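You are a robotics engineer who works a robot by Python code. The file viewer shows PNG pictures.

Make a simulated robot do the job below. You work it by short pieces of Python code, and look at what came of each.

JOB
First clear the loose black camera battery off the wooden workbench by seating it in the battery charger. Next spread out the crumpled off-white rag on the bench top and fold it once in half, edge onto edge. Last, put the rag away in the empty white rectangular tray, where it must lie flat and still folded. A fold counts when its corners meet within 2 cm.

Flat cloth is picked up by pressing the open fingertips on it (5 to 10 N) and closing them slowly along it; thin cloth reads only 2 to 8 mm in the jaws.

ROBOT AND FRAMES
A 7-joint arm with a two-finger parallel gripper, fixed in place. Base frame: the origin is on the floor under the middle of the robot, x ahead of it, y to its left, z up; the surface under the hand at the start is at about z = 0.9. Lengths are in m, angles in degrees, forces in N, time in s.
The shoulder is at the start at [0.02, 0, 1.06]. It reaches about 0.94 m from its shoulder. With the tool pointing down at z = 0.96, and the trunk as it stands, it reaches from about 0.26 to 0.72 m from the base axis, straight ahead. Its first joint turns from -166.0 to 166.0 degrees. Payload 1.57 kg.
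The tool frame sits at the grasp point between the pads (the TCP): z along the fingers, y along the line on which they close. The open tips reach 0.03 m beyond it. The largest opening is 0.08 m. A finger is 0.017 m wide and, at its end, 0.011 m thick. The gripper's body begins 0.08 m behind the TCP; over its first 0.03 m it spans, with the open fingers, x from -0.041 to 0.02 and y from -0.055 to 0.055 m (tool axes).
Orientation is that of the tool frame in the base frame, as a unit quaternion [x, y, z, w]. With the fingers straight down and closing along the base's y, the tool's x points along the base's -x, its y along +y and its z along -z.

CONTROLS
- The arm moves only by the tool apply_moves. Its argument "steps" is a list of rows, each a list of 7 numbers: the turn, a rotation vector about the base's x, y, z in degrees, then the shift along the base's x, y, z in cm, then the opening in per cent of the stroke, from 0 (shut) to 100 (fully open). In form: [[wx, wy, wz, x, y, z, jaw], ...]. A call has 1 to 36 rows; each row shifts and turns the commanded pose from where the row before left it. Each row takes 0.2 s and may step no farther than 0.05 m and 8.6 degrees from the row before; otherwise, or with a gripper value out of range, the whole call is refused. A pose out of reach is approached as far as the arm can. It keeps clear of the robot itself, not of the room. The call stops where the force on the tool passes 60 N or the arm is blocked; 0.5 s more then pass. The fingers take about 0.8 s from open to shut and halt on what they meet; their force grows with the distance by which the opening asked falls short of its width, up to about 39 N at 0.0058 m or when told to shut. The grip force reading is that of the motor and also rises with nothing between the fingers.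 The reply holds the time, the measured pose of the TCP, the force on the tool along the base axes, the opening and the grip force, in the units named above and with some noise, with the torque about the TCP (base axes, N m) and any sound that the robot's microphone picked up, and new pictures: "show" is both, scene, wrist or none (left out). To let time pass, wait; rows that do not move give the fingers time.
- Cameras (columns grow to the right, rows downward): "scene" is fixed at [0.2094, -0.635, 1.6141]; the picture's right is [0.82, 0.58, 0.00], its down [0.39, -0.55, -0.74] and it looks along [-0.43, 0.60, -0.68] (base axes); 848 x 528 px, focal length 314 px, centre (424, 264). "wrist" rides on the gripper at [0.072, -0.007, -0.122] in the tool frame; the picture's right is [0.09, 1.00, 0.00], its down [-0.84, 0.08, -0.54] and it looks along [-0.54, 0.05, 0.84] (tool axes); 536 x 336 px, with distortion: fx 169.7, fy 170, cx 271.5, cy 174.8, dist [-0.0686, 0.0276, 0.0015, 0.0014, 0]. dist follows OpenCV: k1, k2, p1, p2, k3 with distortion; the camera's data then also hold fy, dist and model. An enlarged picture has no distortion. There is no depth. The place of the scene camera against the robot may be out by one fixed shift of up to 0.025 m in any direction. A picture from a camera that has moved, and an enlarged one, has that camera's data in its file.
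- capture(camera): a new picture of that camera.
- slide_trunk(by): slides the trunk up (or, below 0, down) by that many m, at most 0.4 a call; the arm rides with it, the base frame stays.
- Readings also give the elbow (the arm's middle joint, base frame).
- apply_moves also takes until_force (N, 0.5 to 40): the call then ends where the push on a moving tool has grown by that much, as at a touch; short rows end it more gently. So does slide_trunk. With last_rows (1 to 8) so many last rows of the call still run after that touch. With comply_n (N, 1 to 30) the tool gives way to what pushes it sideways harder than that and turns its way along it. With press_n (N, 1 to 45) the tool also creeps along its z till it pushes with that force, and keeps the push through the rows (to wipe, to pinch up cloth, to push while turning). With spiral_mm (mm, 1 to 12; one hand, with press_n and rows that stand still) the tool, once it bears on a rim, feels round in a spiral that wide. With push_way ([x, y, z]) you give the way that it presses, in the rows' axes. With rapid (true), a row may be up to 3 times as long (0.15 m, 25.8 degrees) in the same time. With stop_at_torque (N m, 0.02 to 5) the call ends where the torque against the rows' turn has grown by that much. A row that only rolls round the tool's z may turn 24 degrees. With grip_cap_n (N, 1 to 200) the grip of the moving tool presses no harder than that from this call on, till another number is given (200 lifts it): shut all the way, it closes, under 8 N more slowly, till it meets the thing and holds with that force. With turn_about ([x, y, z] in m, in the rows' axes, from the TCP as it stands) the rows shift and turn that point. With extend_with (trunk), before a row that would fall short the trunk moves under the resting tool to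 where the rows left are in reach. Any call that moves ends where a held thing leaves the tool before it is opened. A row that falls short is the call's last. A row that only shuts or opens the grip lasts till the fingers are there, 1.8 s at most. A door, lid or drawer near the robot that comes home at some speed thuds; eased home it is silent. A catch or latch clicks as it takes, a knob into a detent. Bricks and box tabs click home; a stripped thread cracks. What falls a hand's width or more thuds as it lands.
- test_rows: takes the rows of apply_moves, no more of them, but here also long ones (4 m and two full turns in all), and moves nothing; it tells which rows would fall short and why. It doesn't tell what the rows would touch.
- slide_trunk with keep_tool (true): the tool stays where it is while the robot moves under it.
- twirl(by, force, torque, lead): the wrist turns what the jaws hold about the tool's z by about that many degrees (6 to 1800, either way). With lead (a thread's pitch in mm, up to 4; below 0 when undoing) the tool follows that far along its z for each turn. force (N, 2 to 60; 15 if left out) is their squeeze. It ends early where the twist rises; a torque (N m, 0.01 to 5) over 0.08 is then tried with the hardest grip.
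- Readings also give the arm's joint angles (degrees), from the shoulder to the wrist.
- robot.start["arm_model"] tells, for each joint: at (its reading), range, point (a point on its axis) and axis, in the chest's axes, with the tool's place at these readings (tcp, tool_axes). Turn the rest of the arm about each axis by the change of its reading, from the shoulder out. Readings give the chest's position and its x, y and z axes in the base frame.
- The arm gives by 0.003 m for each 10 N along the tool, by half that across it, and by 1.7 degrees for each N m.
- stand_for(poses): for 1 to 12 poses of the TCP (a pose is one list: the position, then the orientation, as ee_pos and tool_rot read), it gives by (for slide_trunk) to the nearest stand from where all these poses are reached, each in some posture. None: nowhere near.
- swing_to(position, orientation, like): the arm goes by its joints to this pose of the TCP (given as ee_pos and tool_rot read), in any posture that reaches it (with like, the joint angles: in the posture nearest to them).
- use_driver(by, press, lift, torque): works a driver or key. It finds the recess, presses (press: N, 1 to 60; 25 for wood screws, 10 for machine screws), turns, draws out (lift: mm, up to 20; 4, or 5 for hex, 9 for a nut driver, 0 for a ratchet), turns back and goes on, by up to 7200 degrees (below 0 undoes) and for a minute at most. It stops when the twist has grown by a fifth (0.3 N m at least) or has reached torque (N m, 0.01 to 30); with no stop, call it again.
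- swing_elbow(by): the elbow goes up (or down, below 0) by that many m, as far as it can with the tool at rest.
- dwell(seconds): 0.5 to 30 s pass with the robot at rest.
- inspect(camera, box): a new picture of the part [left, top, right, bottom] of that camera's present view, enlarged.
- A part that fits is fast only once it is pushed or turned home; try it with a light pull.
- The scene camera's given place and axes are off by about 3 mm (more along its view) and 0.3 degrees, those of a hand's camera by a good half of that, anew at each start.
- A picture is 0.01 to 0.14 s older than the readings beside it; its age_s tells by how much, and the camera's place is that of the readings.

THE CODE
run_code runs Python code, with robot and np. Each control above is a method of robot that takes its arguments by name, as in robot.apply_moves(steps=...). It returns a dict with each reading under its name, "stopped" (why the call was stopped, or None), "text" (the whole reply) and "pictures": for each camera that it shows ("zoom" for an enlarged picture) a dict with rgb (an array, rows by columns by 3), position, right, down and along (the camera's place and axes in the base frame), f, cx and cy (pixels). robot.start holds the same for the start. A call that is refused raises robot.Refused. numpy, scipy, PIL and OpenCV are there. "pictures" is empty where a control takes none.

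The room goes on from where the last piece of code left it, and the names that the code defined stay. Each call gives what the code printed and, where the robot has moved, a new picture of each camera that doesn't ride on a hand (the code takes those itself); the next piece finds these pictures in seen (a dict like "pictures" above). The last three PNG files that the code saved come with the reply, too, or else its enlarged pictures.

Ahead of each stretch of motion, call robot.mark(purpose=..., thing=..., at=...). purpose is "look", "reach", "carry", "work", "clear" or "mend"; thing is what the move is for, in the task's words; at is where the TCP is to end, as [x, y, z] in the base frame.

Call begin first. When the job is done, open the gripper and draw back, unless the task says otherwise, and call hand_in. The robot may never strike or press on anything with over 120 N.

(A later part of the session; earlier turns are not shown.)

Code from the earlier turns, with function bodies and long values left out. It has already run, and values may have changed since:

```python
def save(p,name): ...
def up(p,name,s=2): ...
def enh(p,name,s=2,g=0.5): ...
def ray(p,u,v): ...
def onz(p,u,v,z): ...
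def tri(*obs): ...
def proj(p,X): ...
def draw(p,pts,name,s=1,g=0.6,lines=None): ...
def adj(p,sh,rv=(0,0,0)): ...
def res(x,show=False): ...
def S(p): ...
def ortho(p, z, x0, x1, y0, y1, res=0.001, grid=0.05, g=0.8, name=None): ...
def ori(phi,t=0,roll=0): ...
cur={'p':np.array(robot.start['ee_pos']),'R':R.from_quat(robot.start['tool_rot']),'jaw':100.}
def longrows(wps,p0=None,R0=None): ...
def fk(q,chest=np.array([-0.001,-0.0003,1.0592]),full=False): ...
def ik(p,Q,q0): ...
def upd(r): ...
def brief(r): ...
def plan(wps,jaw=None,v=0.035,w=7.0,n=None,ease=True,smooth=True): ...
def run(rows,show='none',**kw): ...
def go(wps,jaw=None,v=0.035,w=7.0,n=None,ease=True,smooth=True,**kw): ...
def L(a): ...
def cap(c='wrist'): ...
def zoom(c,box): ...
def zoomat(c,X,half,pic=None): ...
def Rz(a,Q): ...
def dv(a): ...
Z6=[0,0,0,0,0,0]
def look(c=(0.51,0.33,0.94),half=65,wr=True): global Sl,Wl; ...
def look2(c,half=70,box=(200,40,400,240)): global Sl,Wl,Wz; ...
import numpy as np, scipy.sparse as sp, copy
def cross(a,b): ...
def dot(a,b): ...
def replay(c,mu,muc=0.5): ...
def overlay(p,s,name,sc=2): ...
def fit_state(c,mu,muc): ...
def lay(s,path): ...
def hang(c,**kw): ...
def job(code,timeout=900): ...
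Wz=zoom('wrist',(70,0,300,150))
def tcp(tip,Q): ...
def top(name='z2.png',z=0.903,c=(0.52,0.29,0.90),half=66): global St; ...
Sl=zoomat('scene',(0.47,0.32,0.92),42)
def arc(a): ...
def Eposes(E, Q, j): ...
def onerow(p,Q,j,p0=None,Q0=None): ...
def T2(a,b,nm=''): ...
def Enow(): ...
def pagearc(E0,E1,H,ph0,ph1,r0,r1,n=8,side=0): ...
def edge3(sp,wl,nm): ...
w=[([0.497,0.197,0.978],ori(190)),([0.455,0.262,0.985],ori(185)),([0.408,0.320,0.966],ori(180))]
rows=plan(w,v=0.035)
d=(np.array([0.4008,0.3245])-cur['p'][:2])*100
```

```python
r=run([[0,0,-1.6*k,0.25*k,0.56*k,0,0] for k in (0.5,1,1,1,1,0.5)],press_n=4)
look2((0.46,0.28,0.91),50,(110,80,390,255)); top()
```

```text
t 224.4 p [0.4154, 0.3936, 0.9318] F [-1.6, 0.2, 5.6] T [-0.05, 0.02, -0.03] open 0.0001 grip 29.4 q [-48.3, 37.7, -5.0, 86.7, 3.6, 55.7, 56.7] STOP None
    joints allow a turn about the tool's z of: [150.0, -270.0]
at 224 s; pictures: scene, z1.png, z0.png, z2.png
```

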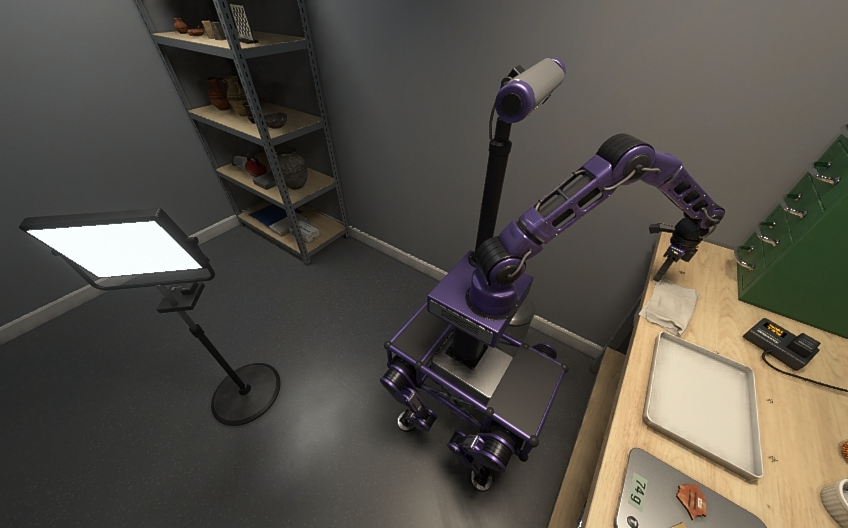

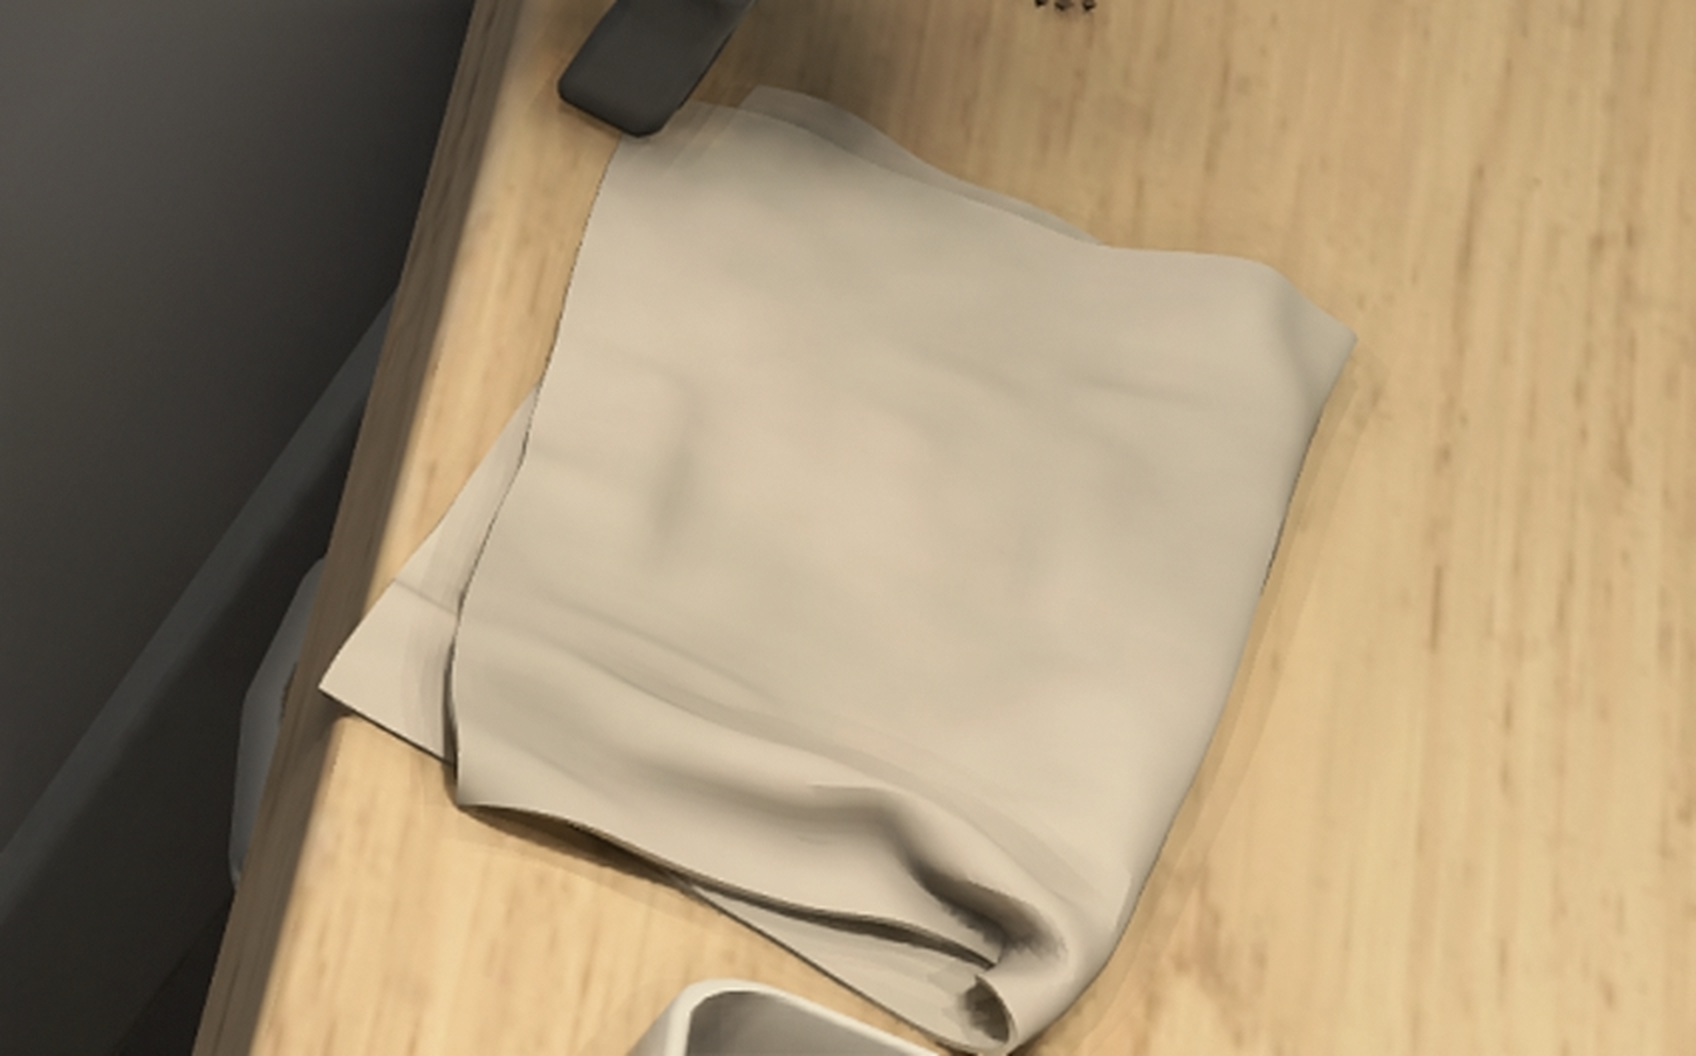

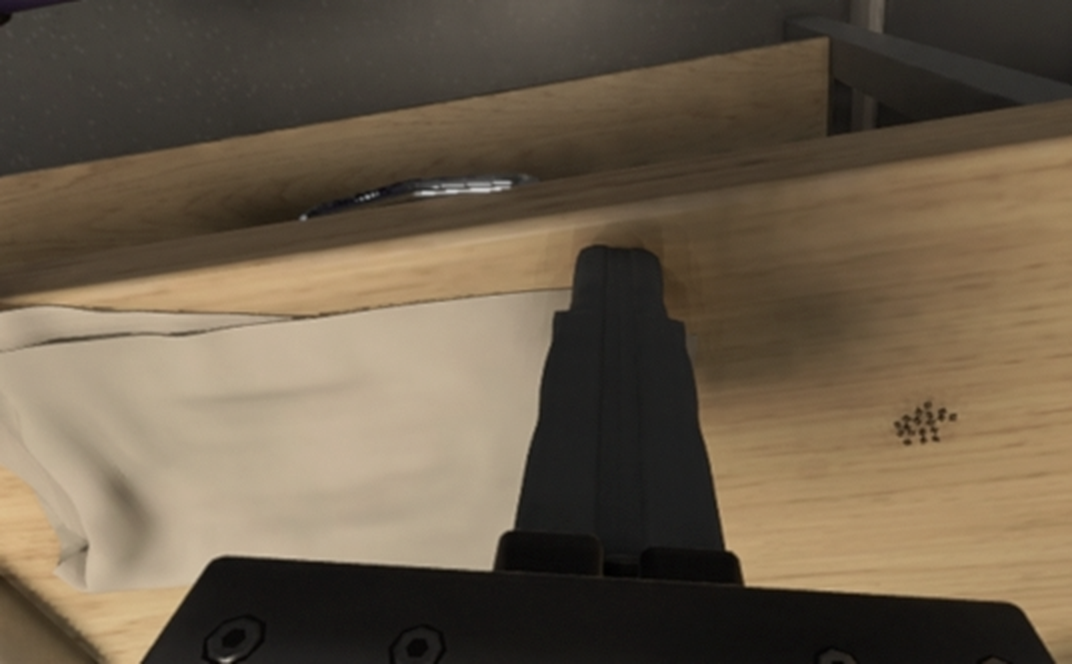

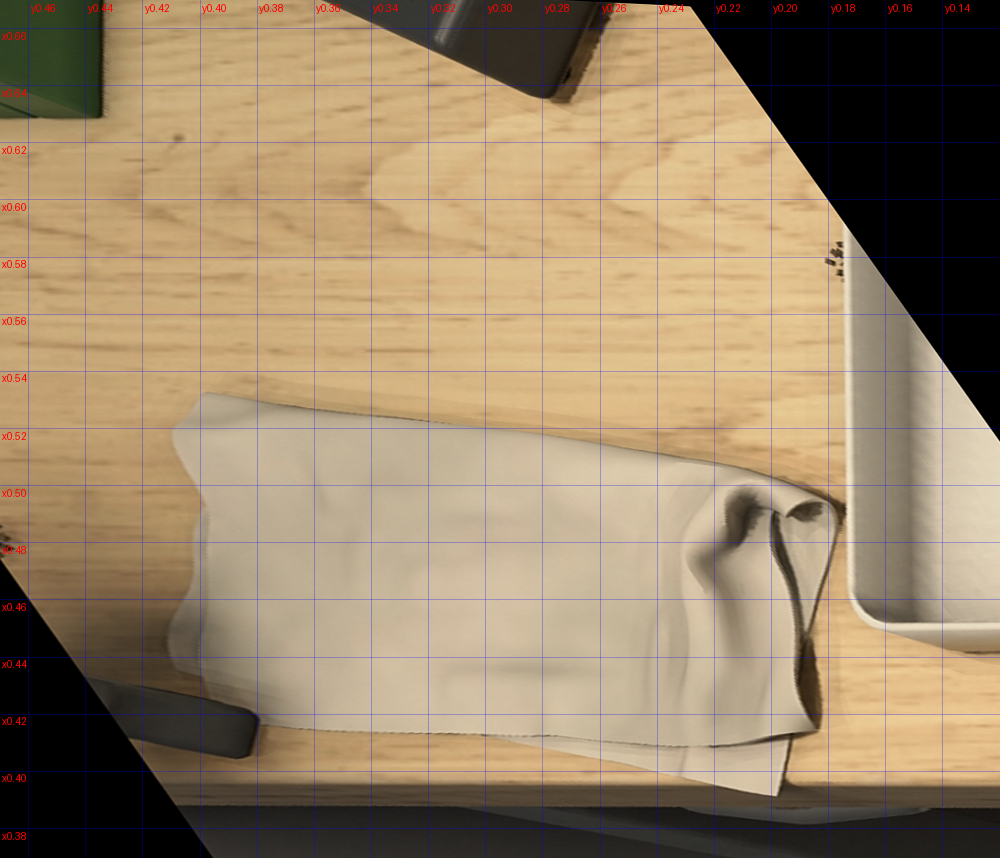

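```python
robot.mark(purpose='mend',thing='off-white rag',at=[0.4475,0.177,0.931])
w=[([0.4165,0.392,0.958],ori(168)),([0.432,0.29,0.985],ori(215)),([0.446,0.195,0.972],ori(258)),([0.4475,0.178,0.952],ori(265))]
rows=plan(w,v=0.035,w=8); n=len(rows)
for i,q in enumerate(rows): q[6]=float(np.clip((i-2)/6,0,1)*61)
print(n,robot.test_rows(steps=rows)['text'])
r=run(rows)
look2((0.45,0.20,0.91),30,(195,85,355,185)); top()
```

```text
17 every row is in reach
t 228.3 p [0.447, 0.1779, 0.9513] F [-0.6, 0.3, 0.4] T [0.0, -0.03, 0.01] open 0.0491 grip 0.1 q [-12.5, 23.7, 12.4, 107.6, -6.5, 49.6, -57.0] STOP None
    joints allow a turn about the tool's z of: [280.0, -160.0]
at 228 s; pictures: scene, z1.png, z0.png, z2.png
```

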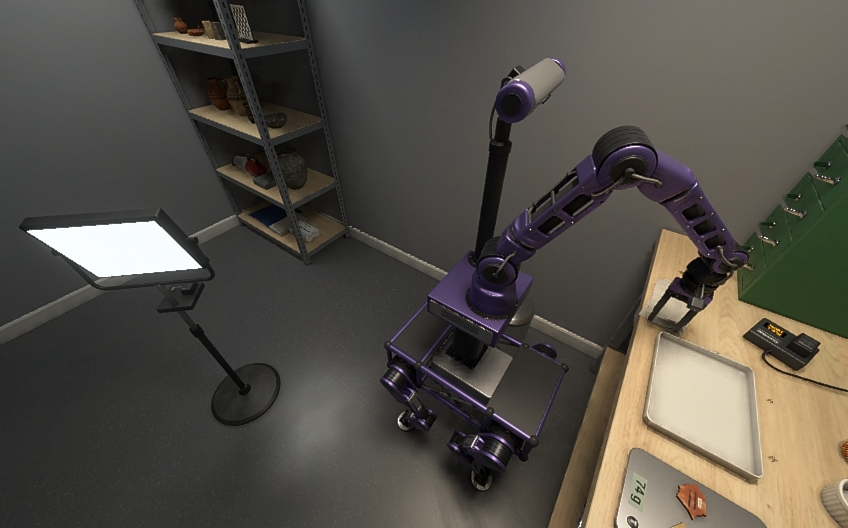

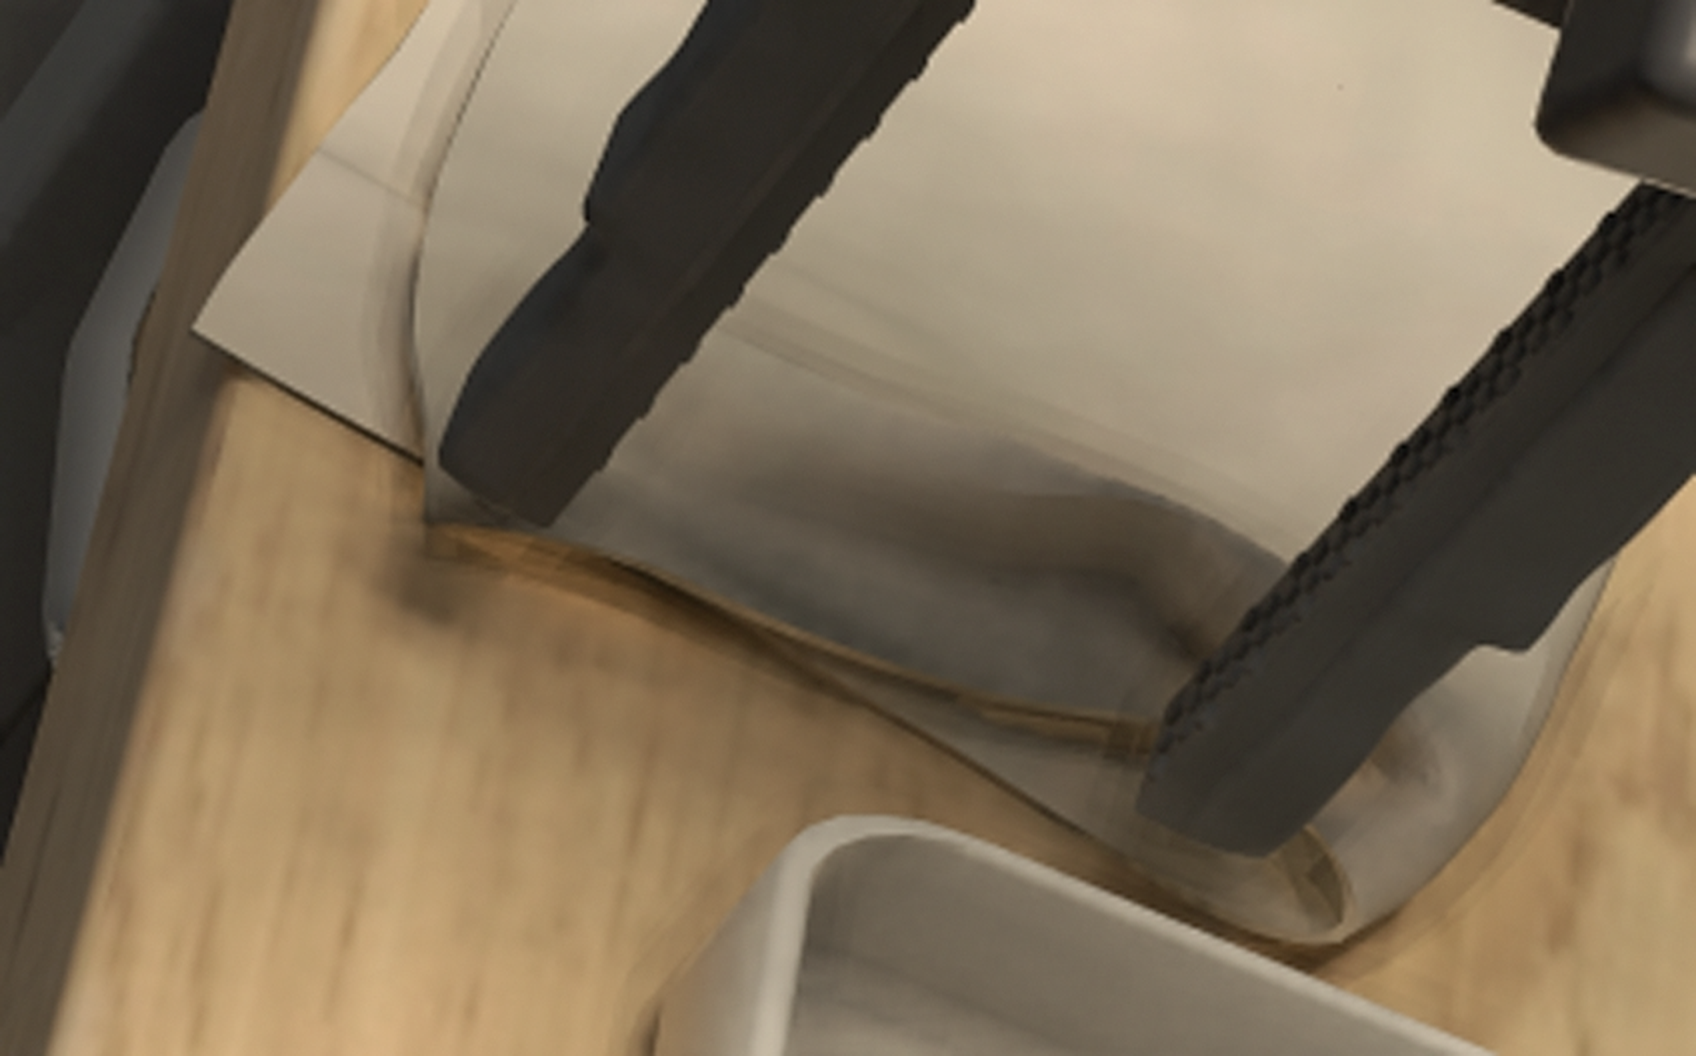

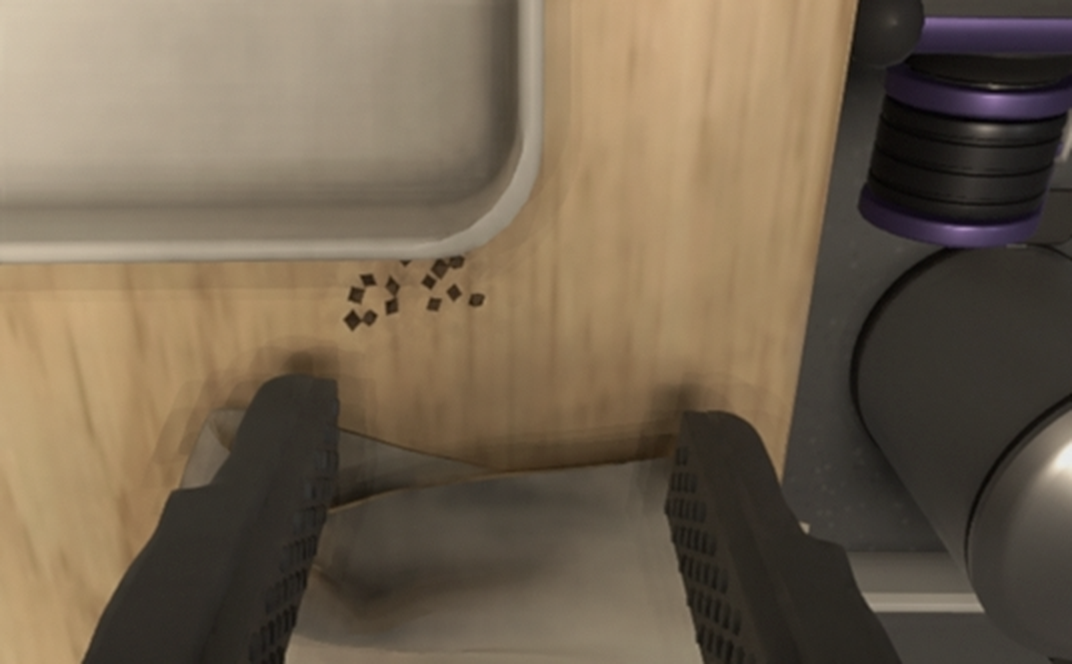

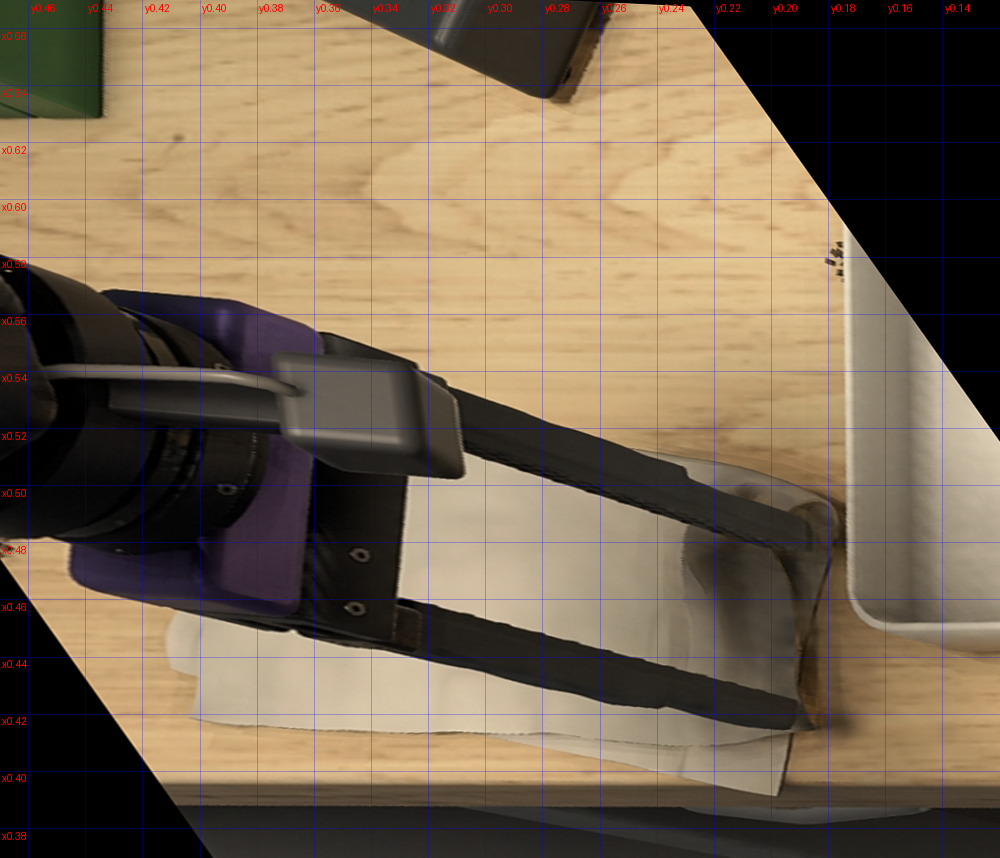

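```python
edge3([(545,532),(640,568),(760,622),(900,677),(1000,702),(1140,716)],[(672,456),(600,464),(520,470),(470,476),(400,488),(330,508)],'top edge')
for u,v in ((500,470),(420,451),(342,430),(215,412)): print('low',L(onz(Wz,u/2,v/2,0.902)))
for u,v in ((191,328),(420,463),(800,672),(1100,840),(1300,942)): print('low s',L(onz(Sl,u/2,v/2,0.902)))
print('C4',[L(onz(Sl,427/2,523/2,z)) for z in (0.903,0.906)])
for sgn in (1,-1): print([L(cur['p']+cur['R'].apply([a,sgn*b,0.03]))[:2] for a in (-0.0085,0.0085) for b in (0.0245,0.033)])
```

```text
top edge (545, 532) [0.4229, 0.1817, 0.9105] 0.0
top edge (640, 568) [0.4314, 0.183, 0.9099] 0.0
top edge (760, 622) [0.4428, 0.1854, 0.9074] 0.0
top edge (900, 677) [0.4555, 0.1877, 0.9057] 0.0
top edge (1000, 702) [0.4636, 0.1888, 0.9068] 0.0
top edge (1140, 716) [0.4731, 0.1887, 0.9121] 0.0
low [0.4507, 0.1884, 0.902]
low [0.4643, 0.1849, 0.902]
low [0.4773, 0.1811, 0.902]
low [0.4983, 0.1779, 0.902]
low s [0.3919, 0.1994, 0.902]
low s [0.4138, 0.1938, 0.902]
low s [0.4485, 0.1868, 0.902]
low s [0.475, 0.1812, 0.902]
low s [0.4921, 0.1788, 0.902]
C4 [[0.4152, 0.1846, 0.903], [0.4144, 0.1813, 0.906]]
[[0.4233, 0.1884], [0.4148, 0.1892], [0.4218, 0.1715], [0.4133, 0.1722]]
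[[0.4721, 0.1842], [0.4806, 0.1835], [0.4706, 0.1673], [0.4791, 0.1665]]
at 228 s; pictures: none, as the robot has not moved
```

```python
Q=ori(269); tgt=np.array([0.4475,0.1787])
r=go([([*tgt,0.9375],Q)],jaw=61,v=0.008)
d=(tgt-cur['p'][:2])*100
r=run([[0,0,0,float(d[0]),float(d[1]),-0.2,61]]+[[0,0,0,0,0,-0.2,61]]*5,until_force=3)
r=run([Z6+[61]]*3,press_n=8)
look2((0.45,0.20,0.91),30,(195,85,355,185))
```

```text
t 229.2 p [0.4482, 0.1791, 0.9363] F [0.4, 0.1, -0.5] T [-0.03, 0.01, -0.01] open 0.0491 grip 0.0 q [-12.2, 25.3, 13.0, 108.0, -7.6, 47.8, -60.1] STOP None
    joints allow a turn about the tool's z of: [290.0, -160.0]
t 230.7 p [0.449, 0.1798, 0.9329] F [0.4, 0.5, 1.2] T [0.04, -0.06, 0.03] open 0.0491 grip 0.0 q [-12.1, 25.6, 12.9, 108.3, -7.7, 47.1, -60.0] STOP stopped in row 5: the force on the tool changed by as much as was asked; the commanded pose now lies on the row's line, as far along as the tool got
    joints allow a turn about the tool's z of: [290.0, -160.0]
    stopped in row 5: the force on the tool changed by as much as was asked; the commanded pose now lies on the row's line, as far along as the tool got
t 231.4 p [0.4477, 0.1775, 0.9315] F [-0.2, -0.3, 8.1] T [0.03, -0.04, -0.02] open 0.0491 grip 0.0 q [-12.2, 25.6, 12.9, 108.5, -7.7, 46.8, -60.0] STOP None
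    mean force: [-0.02, -0.14, 4.94]
    joints allow a turn about the tool's z of: [290.0, -160.0]
at 231 s; pictures: scene, z1.png, z0.png
```

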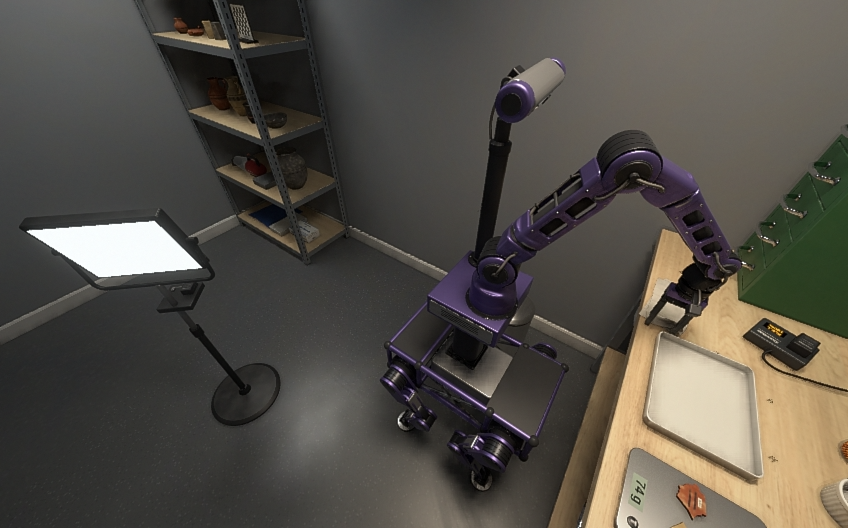

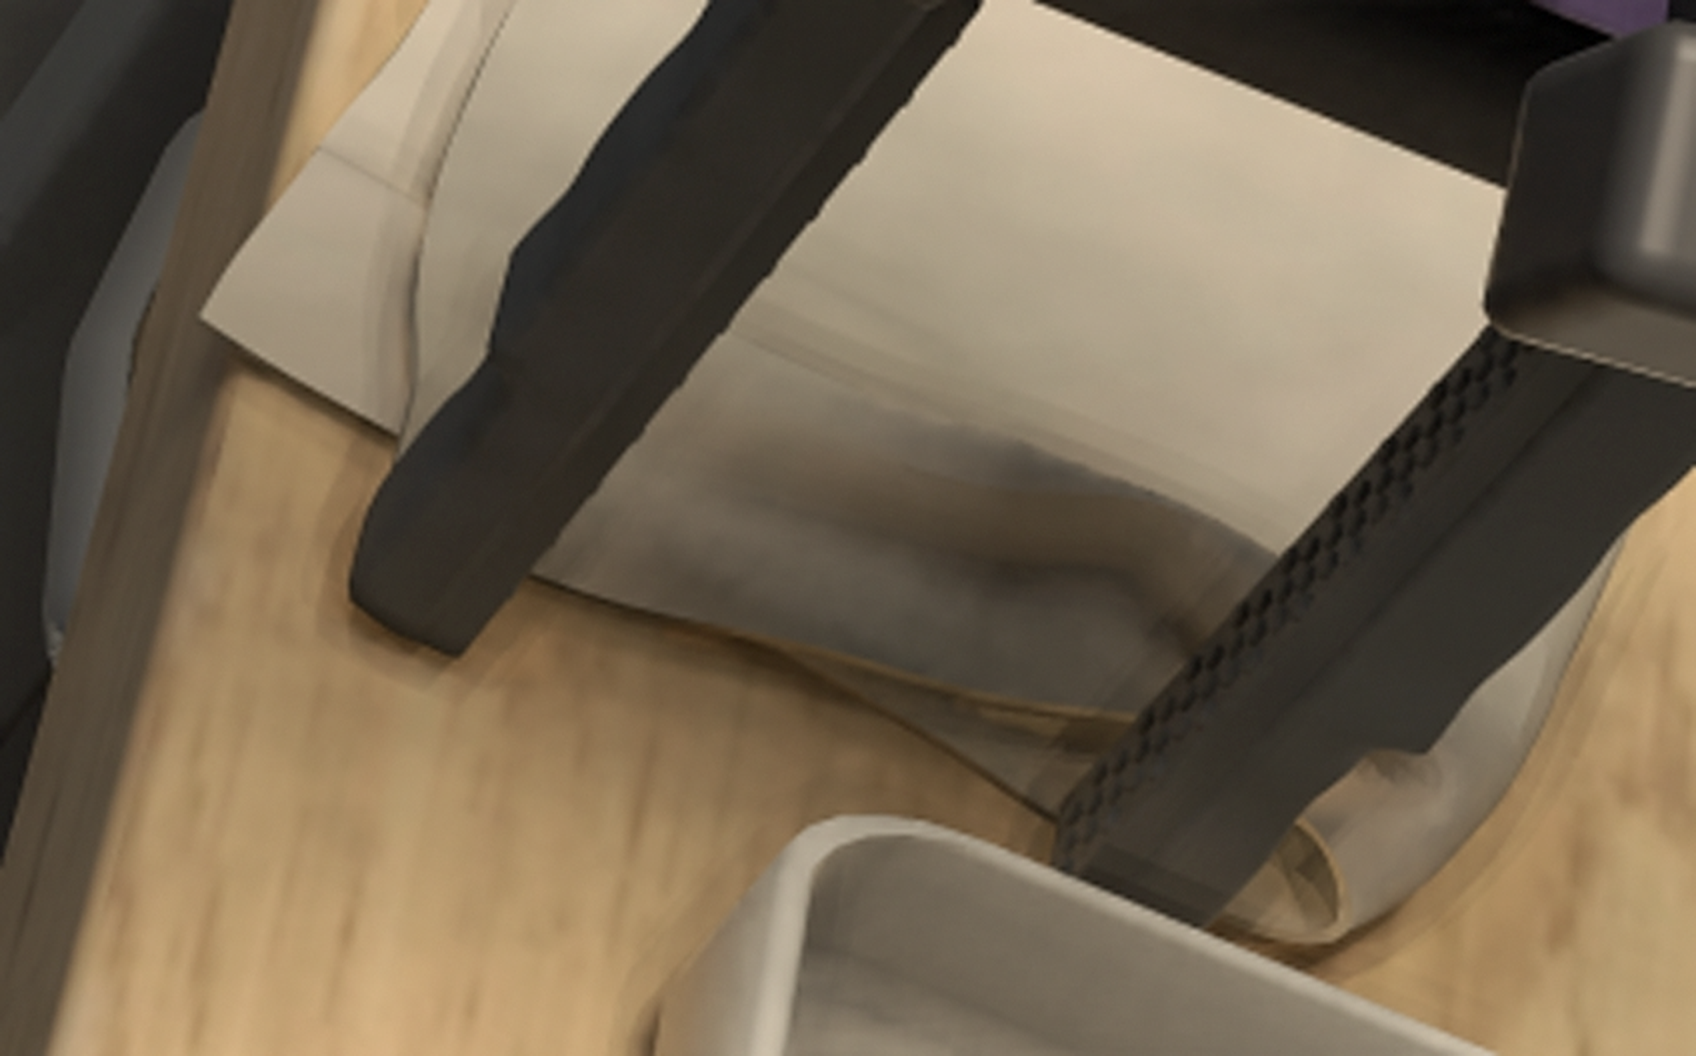

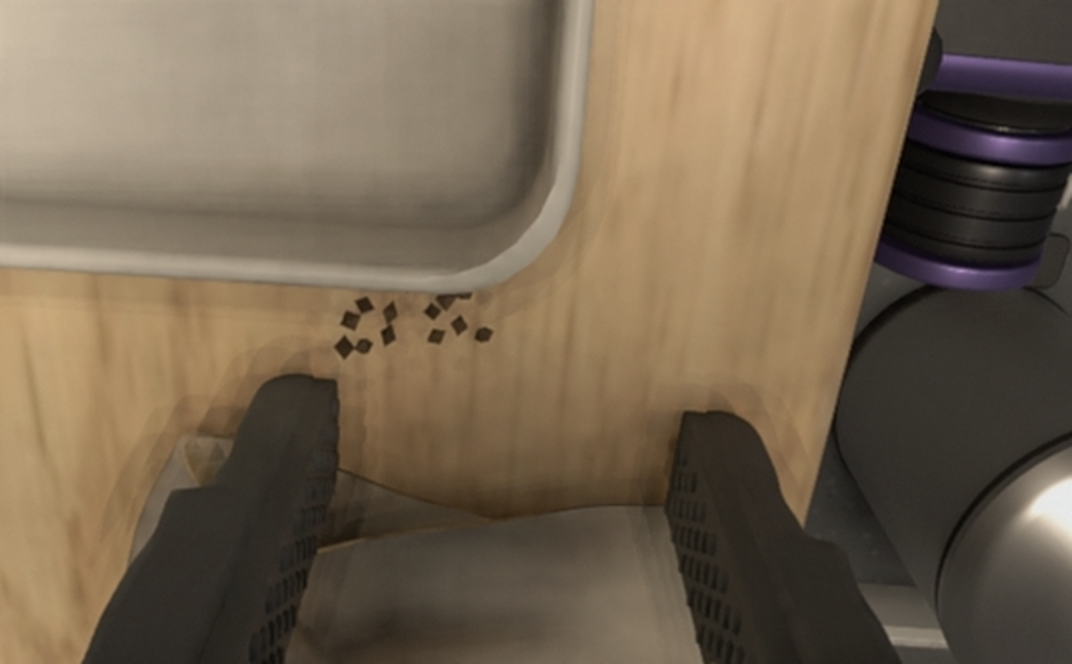

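```python
def spread_rows(h0,j0,j1,dyaw,n,fixed=-1):
    # finger on side 'fixed' (-1: opposite to heading h0) stays in place
    rows=[];c=lambda k:-fixed*((j0+(j1-j0)*k/n)/100*0.04+0.004)*dv(h0+dyaw*k/n)
    for k in range(n): rows.append([0,0,dyaw/n,*[float(x) for x in (c(k+1)-c(k))*100],j0+(j1-j0)*(k+1)/n])
    return rows
rows=spread_rows(179,61,81,-8,4); print(np.round(rows,2))
robot.mark(purpose='mend',thing='off-white rag',at=[0.440,0.183,0.931])
r=run(rows,press_n=8)
look2((0.46,0.28,0.91),50,(195,85,355,185)); top()
```

```text
[[ 0.    0.   -2.   -0.2   0.11  0.   66.  ]
 [ 0.    0.   -2.   -0.19  0.12  0.   71.  ]
 [ 0.    0.   -2.   -0.19  0.14  0.   76.  ]
 [ 0.    0.   -2.   -0.18  0.15  0.   81.  ]]
t 232.6 p [0.44, 0.1833, 0.9307] F [1.1, -0.1, 8.4] T [0.04, 0.08, 0.01] open 0.0645 grip 0.0 q [-14.1, 24.8, 11.5, 109.6, -6.7, 46.1, -52.1] STOP None
    joints allow a turn about the tool's z of: [280.0, -160.0]
at 233 s; pictures: scene, z1.png, z0.png, z2.png
```

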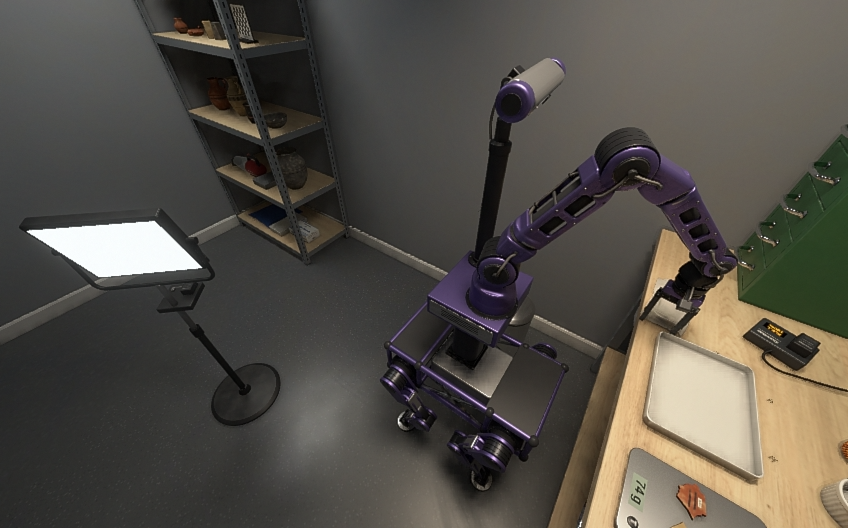

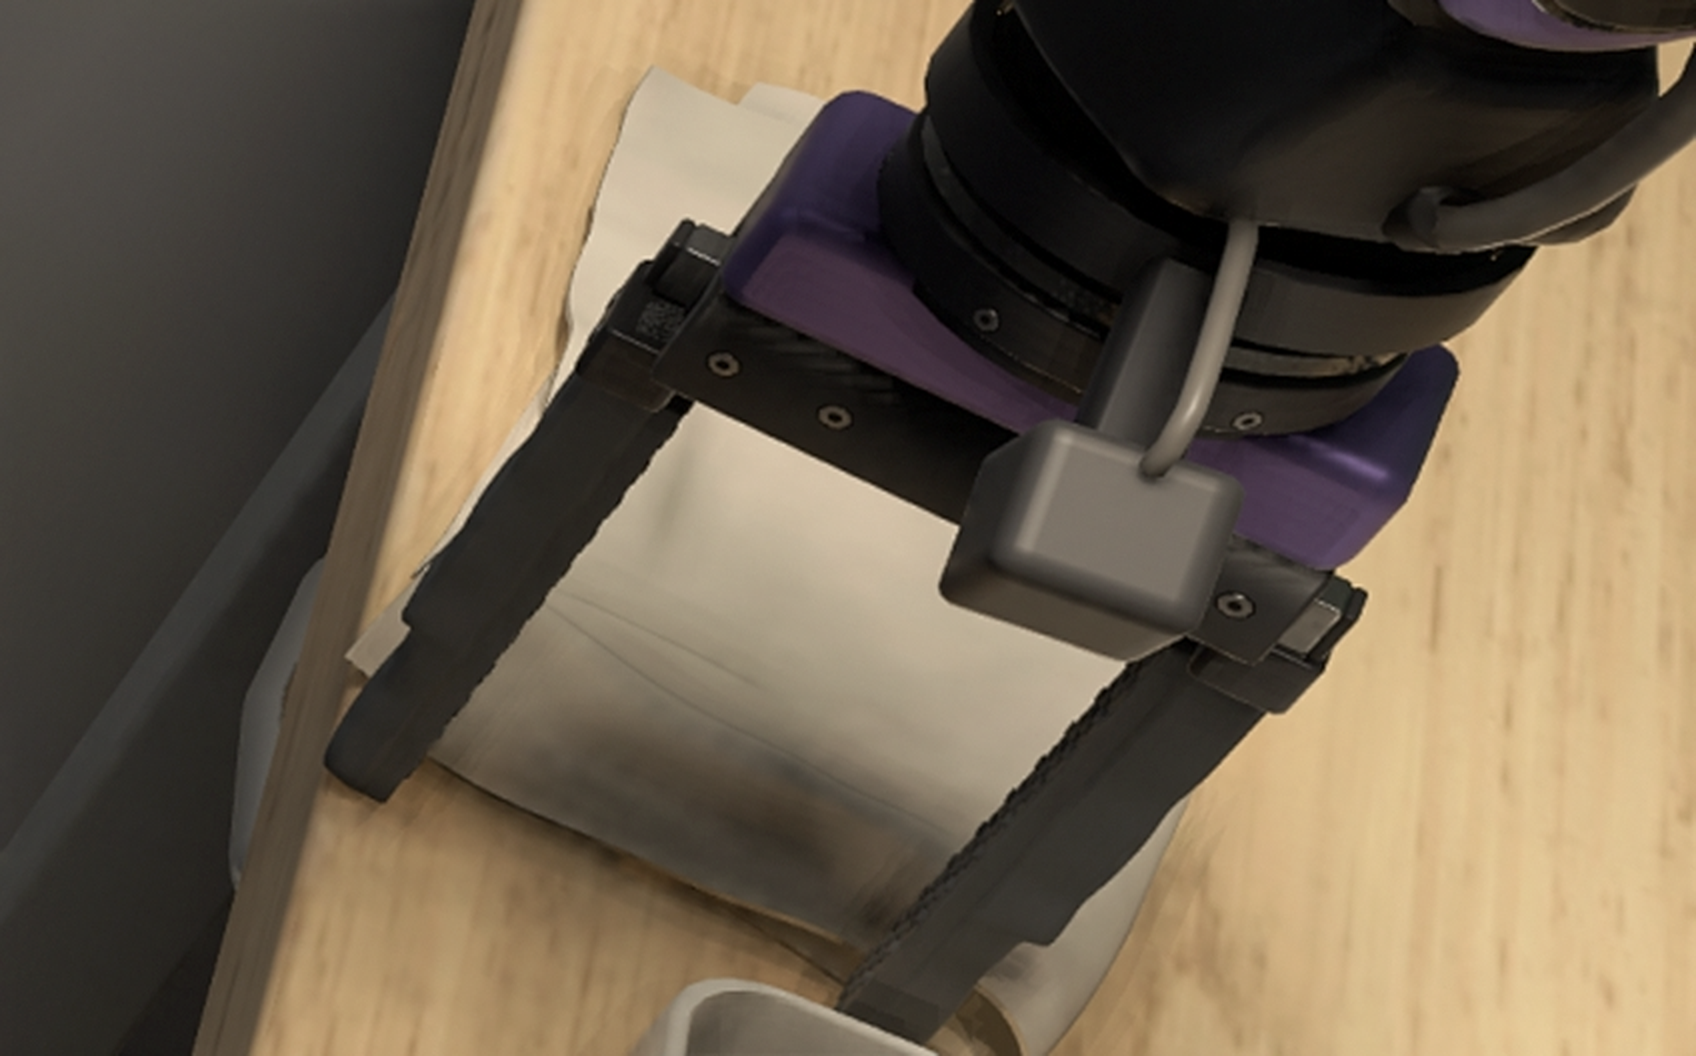

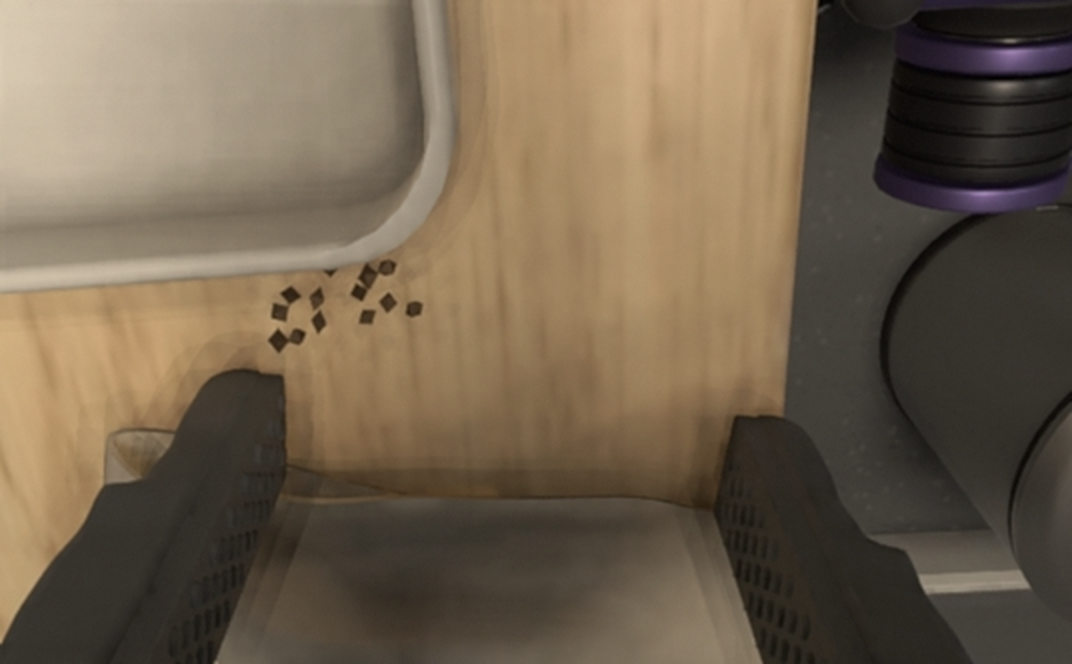

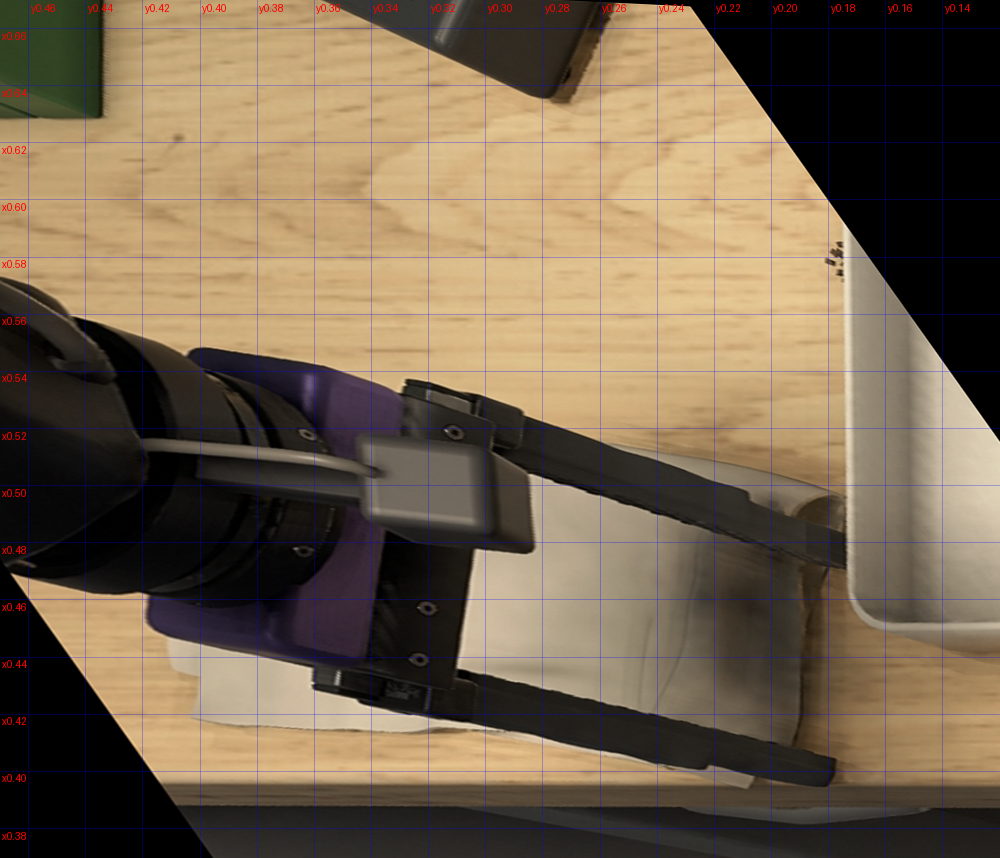

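```python
robot.mark(purpose='clear',thing='off-white rag',at=[0.45,0.22,0.975])
r=go([((0.440,0.1835,0.950),ori(261)),((0.45,0.22,0.975),ori(261))],v=0.02)
look2((0.46,0.29,0.90),half=60,box=(100,20,436,230))
top()
```

```text
t 234.1 p [0.4501, 0.2222, 0.9709] F [0.3, -0.3, 0.4] T [-0.04, 0.03, -0.02] open 0.0646 grip 0.0 q [-17.3, 24.5, 12.6, 102.1, -6.4, 54.2, -48.2] STOP None
    joints allow a turn about the tool's z of: [270.0, -170.0]
at 234 s; pictures: scene, z1.png, z0.png, z2.png
```

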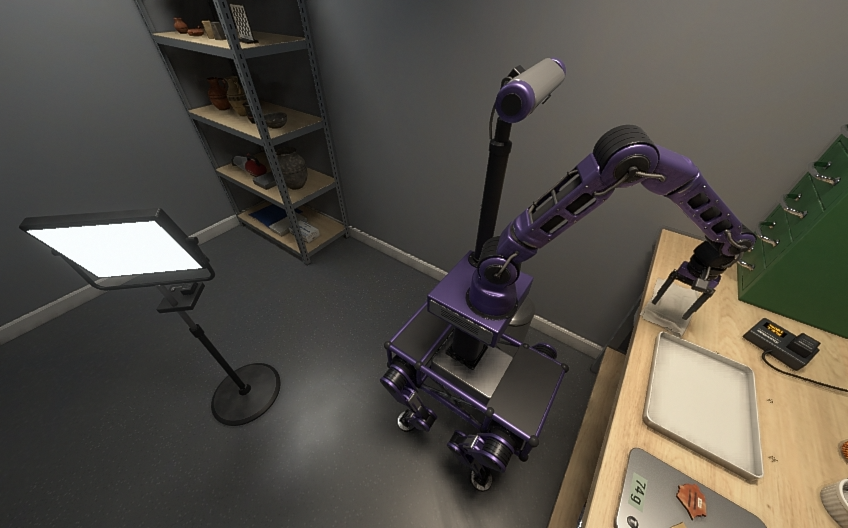

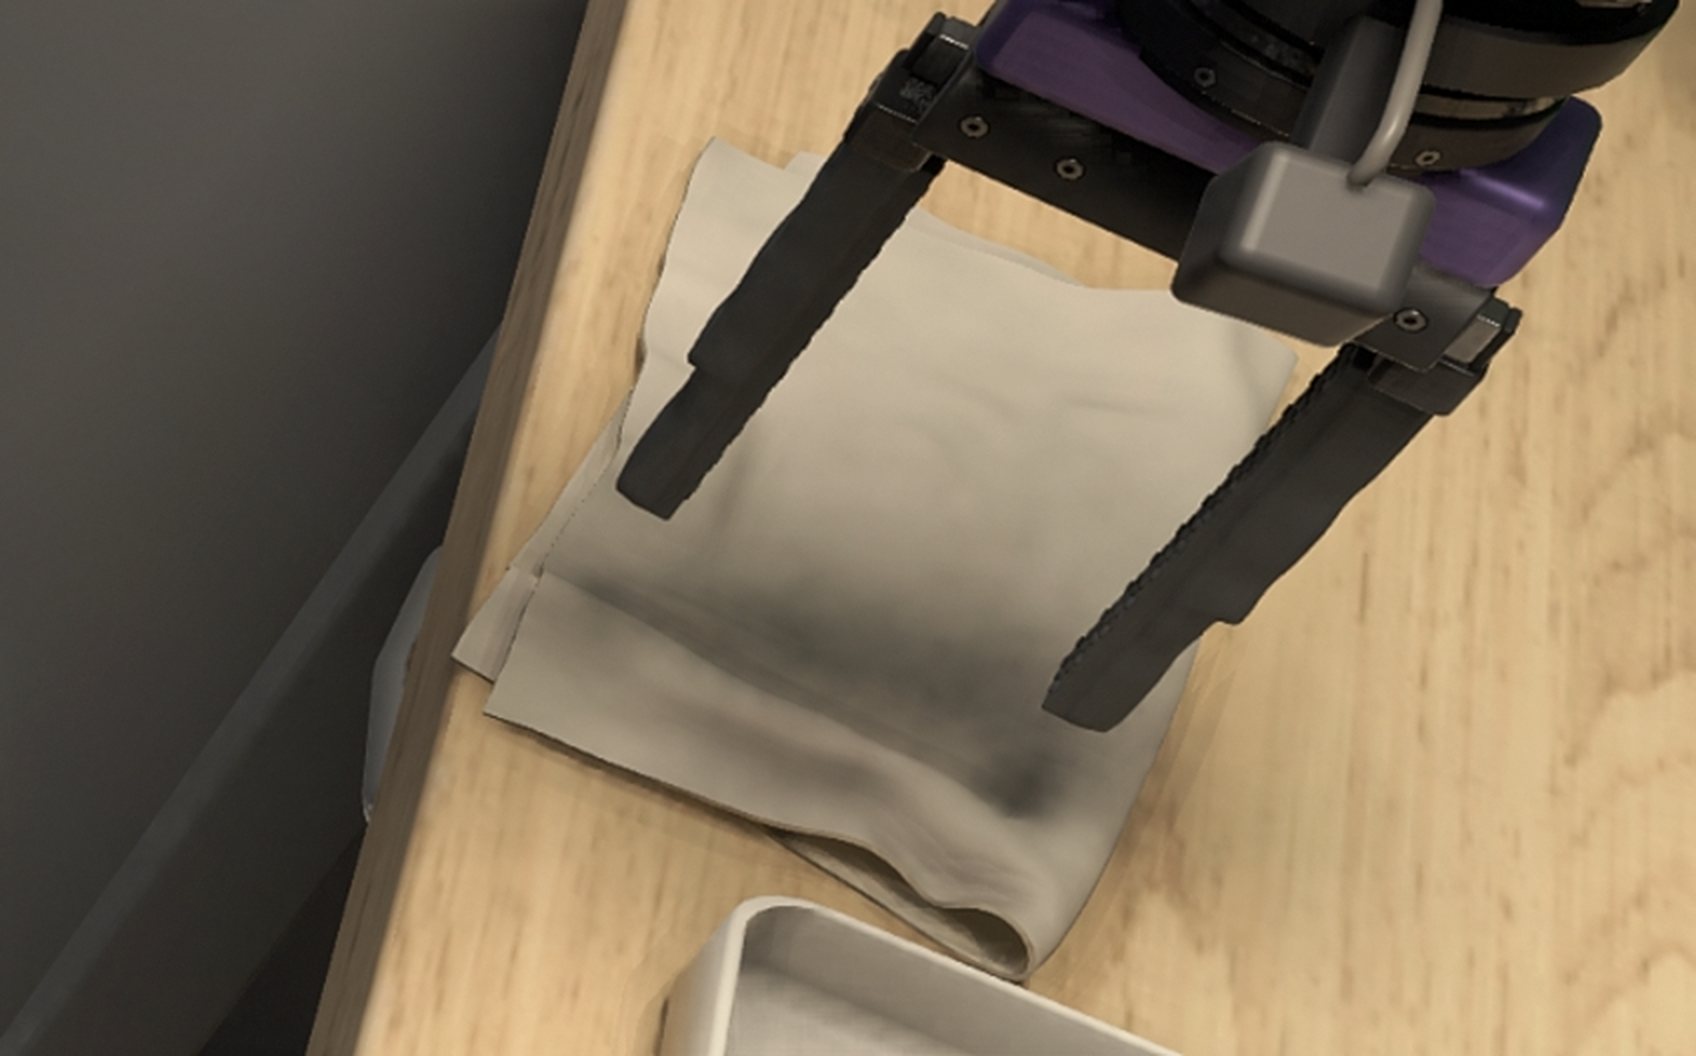

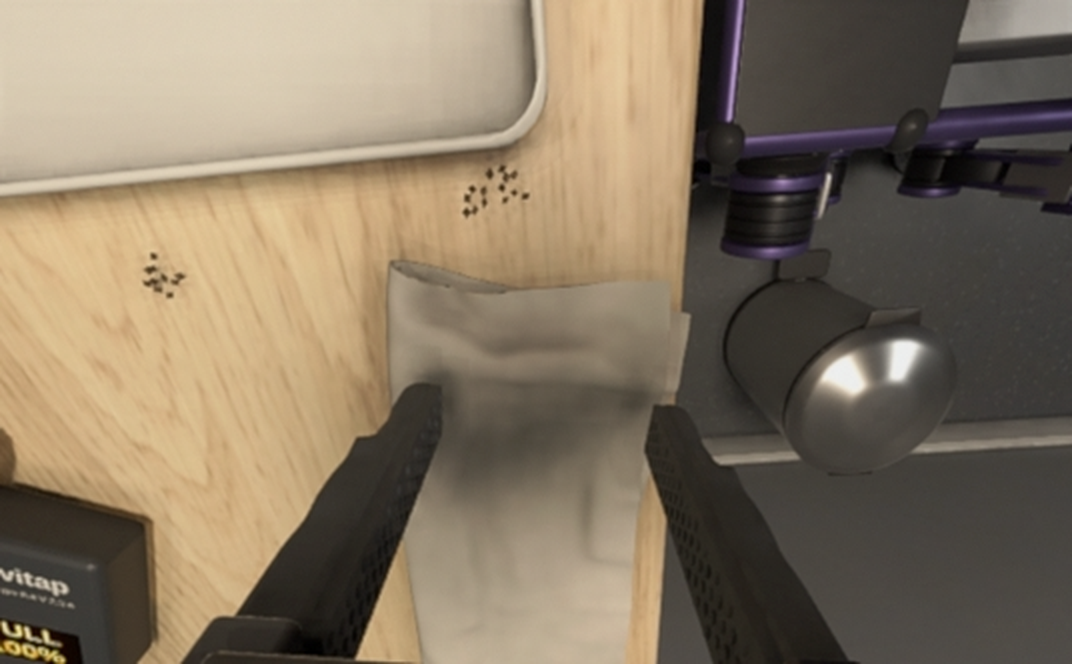

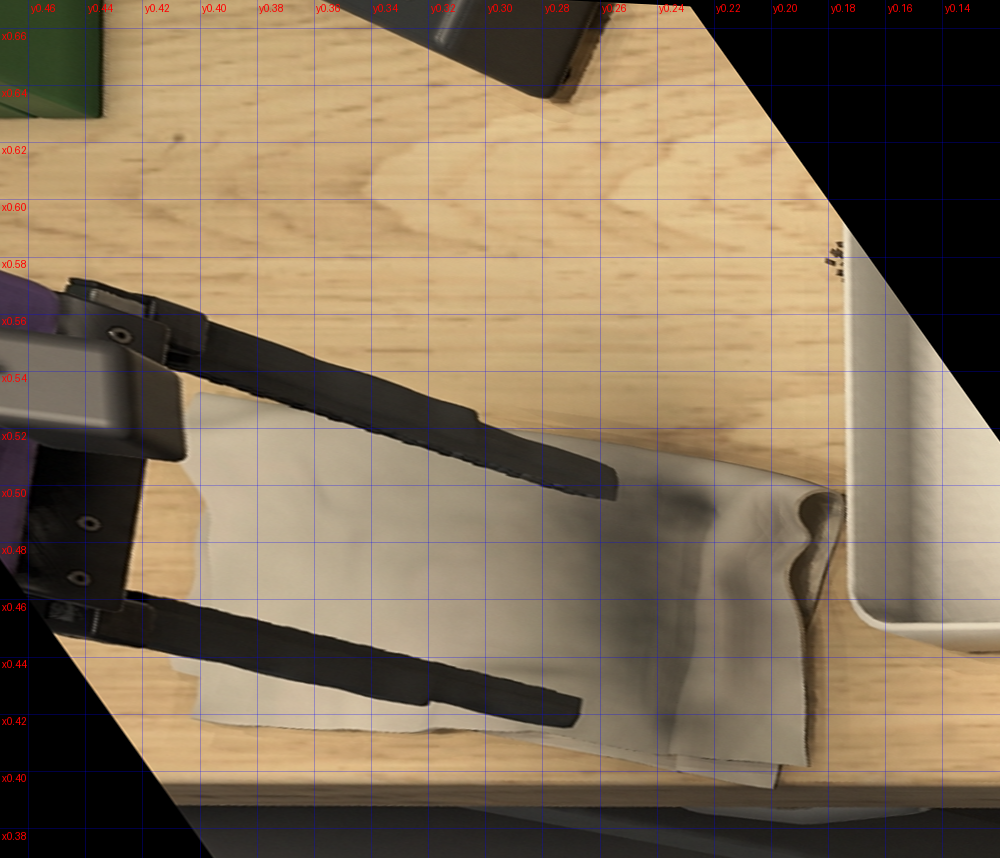

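```python
robot.mark(purpose='mend',thing='off-white rag',at=[0.471,0.404,0.962])
r=go([((0.468,0.37,0.975),ori(253)),((0.471,0.402,0.963),ori(250))],jaw=55,v=0.035)
look2((0.47,0.39,0.90),half=40,box=(190,90,390,216))
```

```text
t 236.0 p [0.4703, 0.3996, 0.9641] F [0.1, -0.2, 0.5] T [-0.01, 0.01, 0.03] open 0.0444 grip 0.2 q [-34.8, 43.1, 11.5, 71.8, -8.4, 66.1, -23.6] STOP None
    joints allow a turn about the tool's z of: [220.0, -170.0]
at 236 s; pictures: scene, z1.png, z0.png
```

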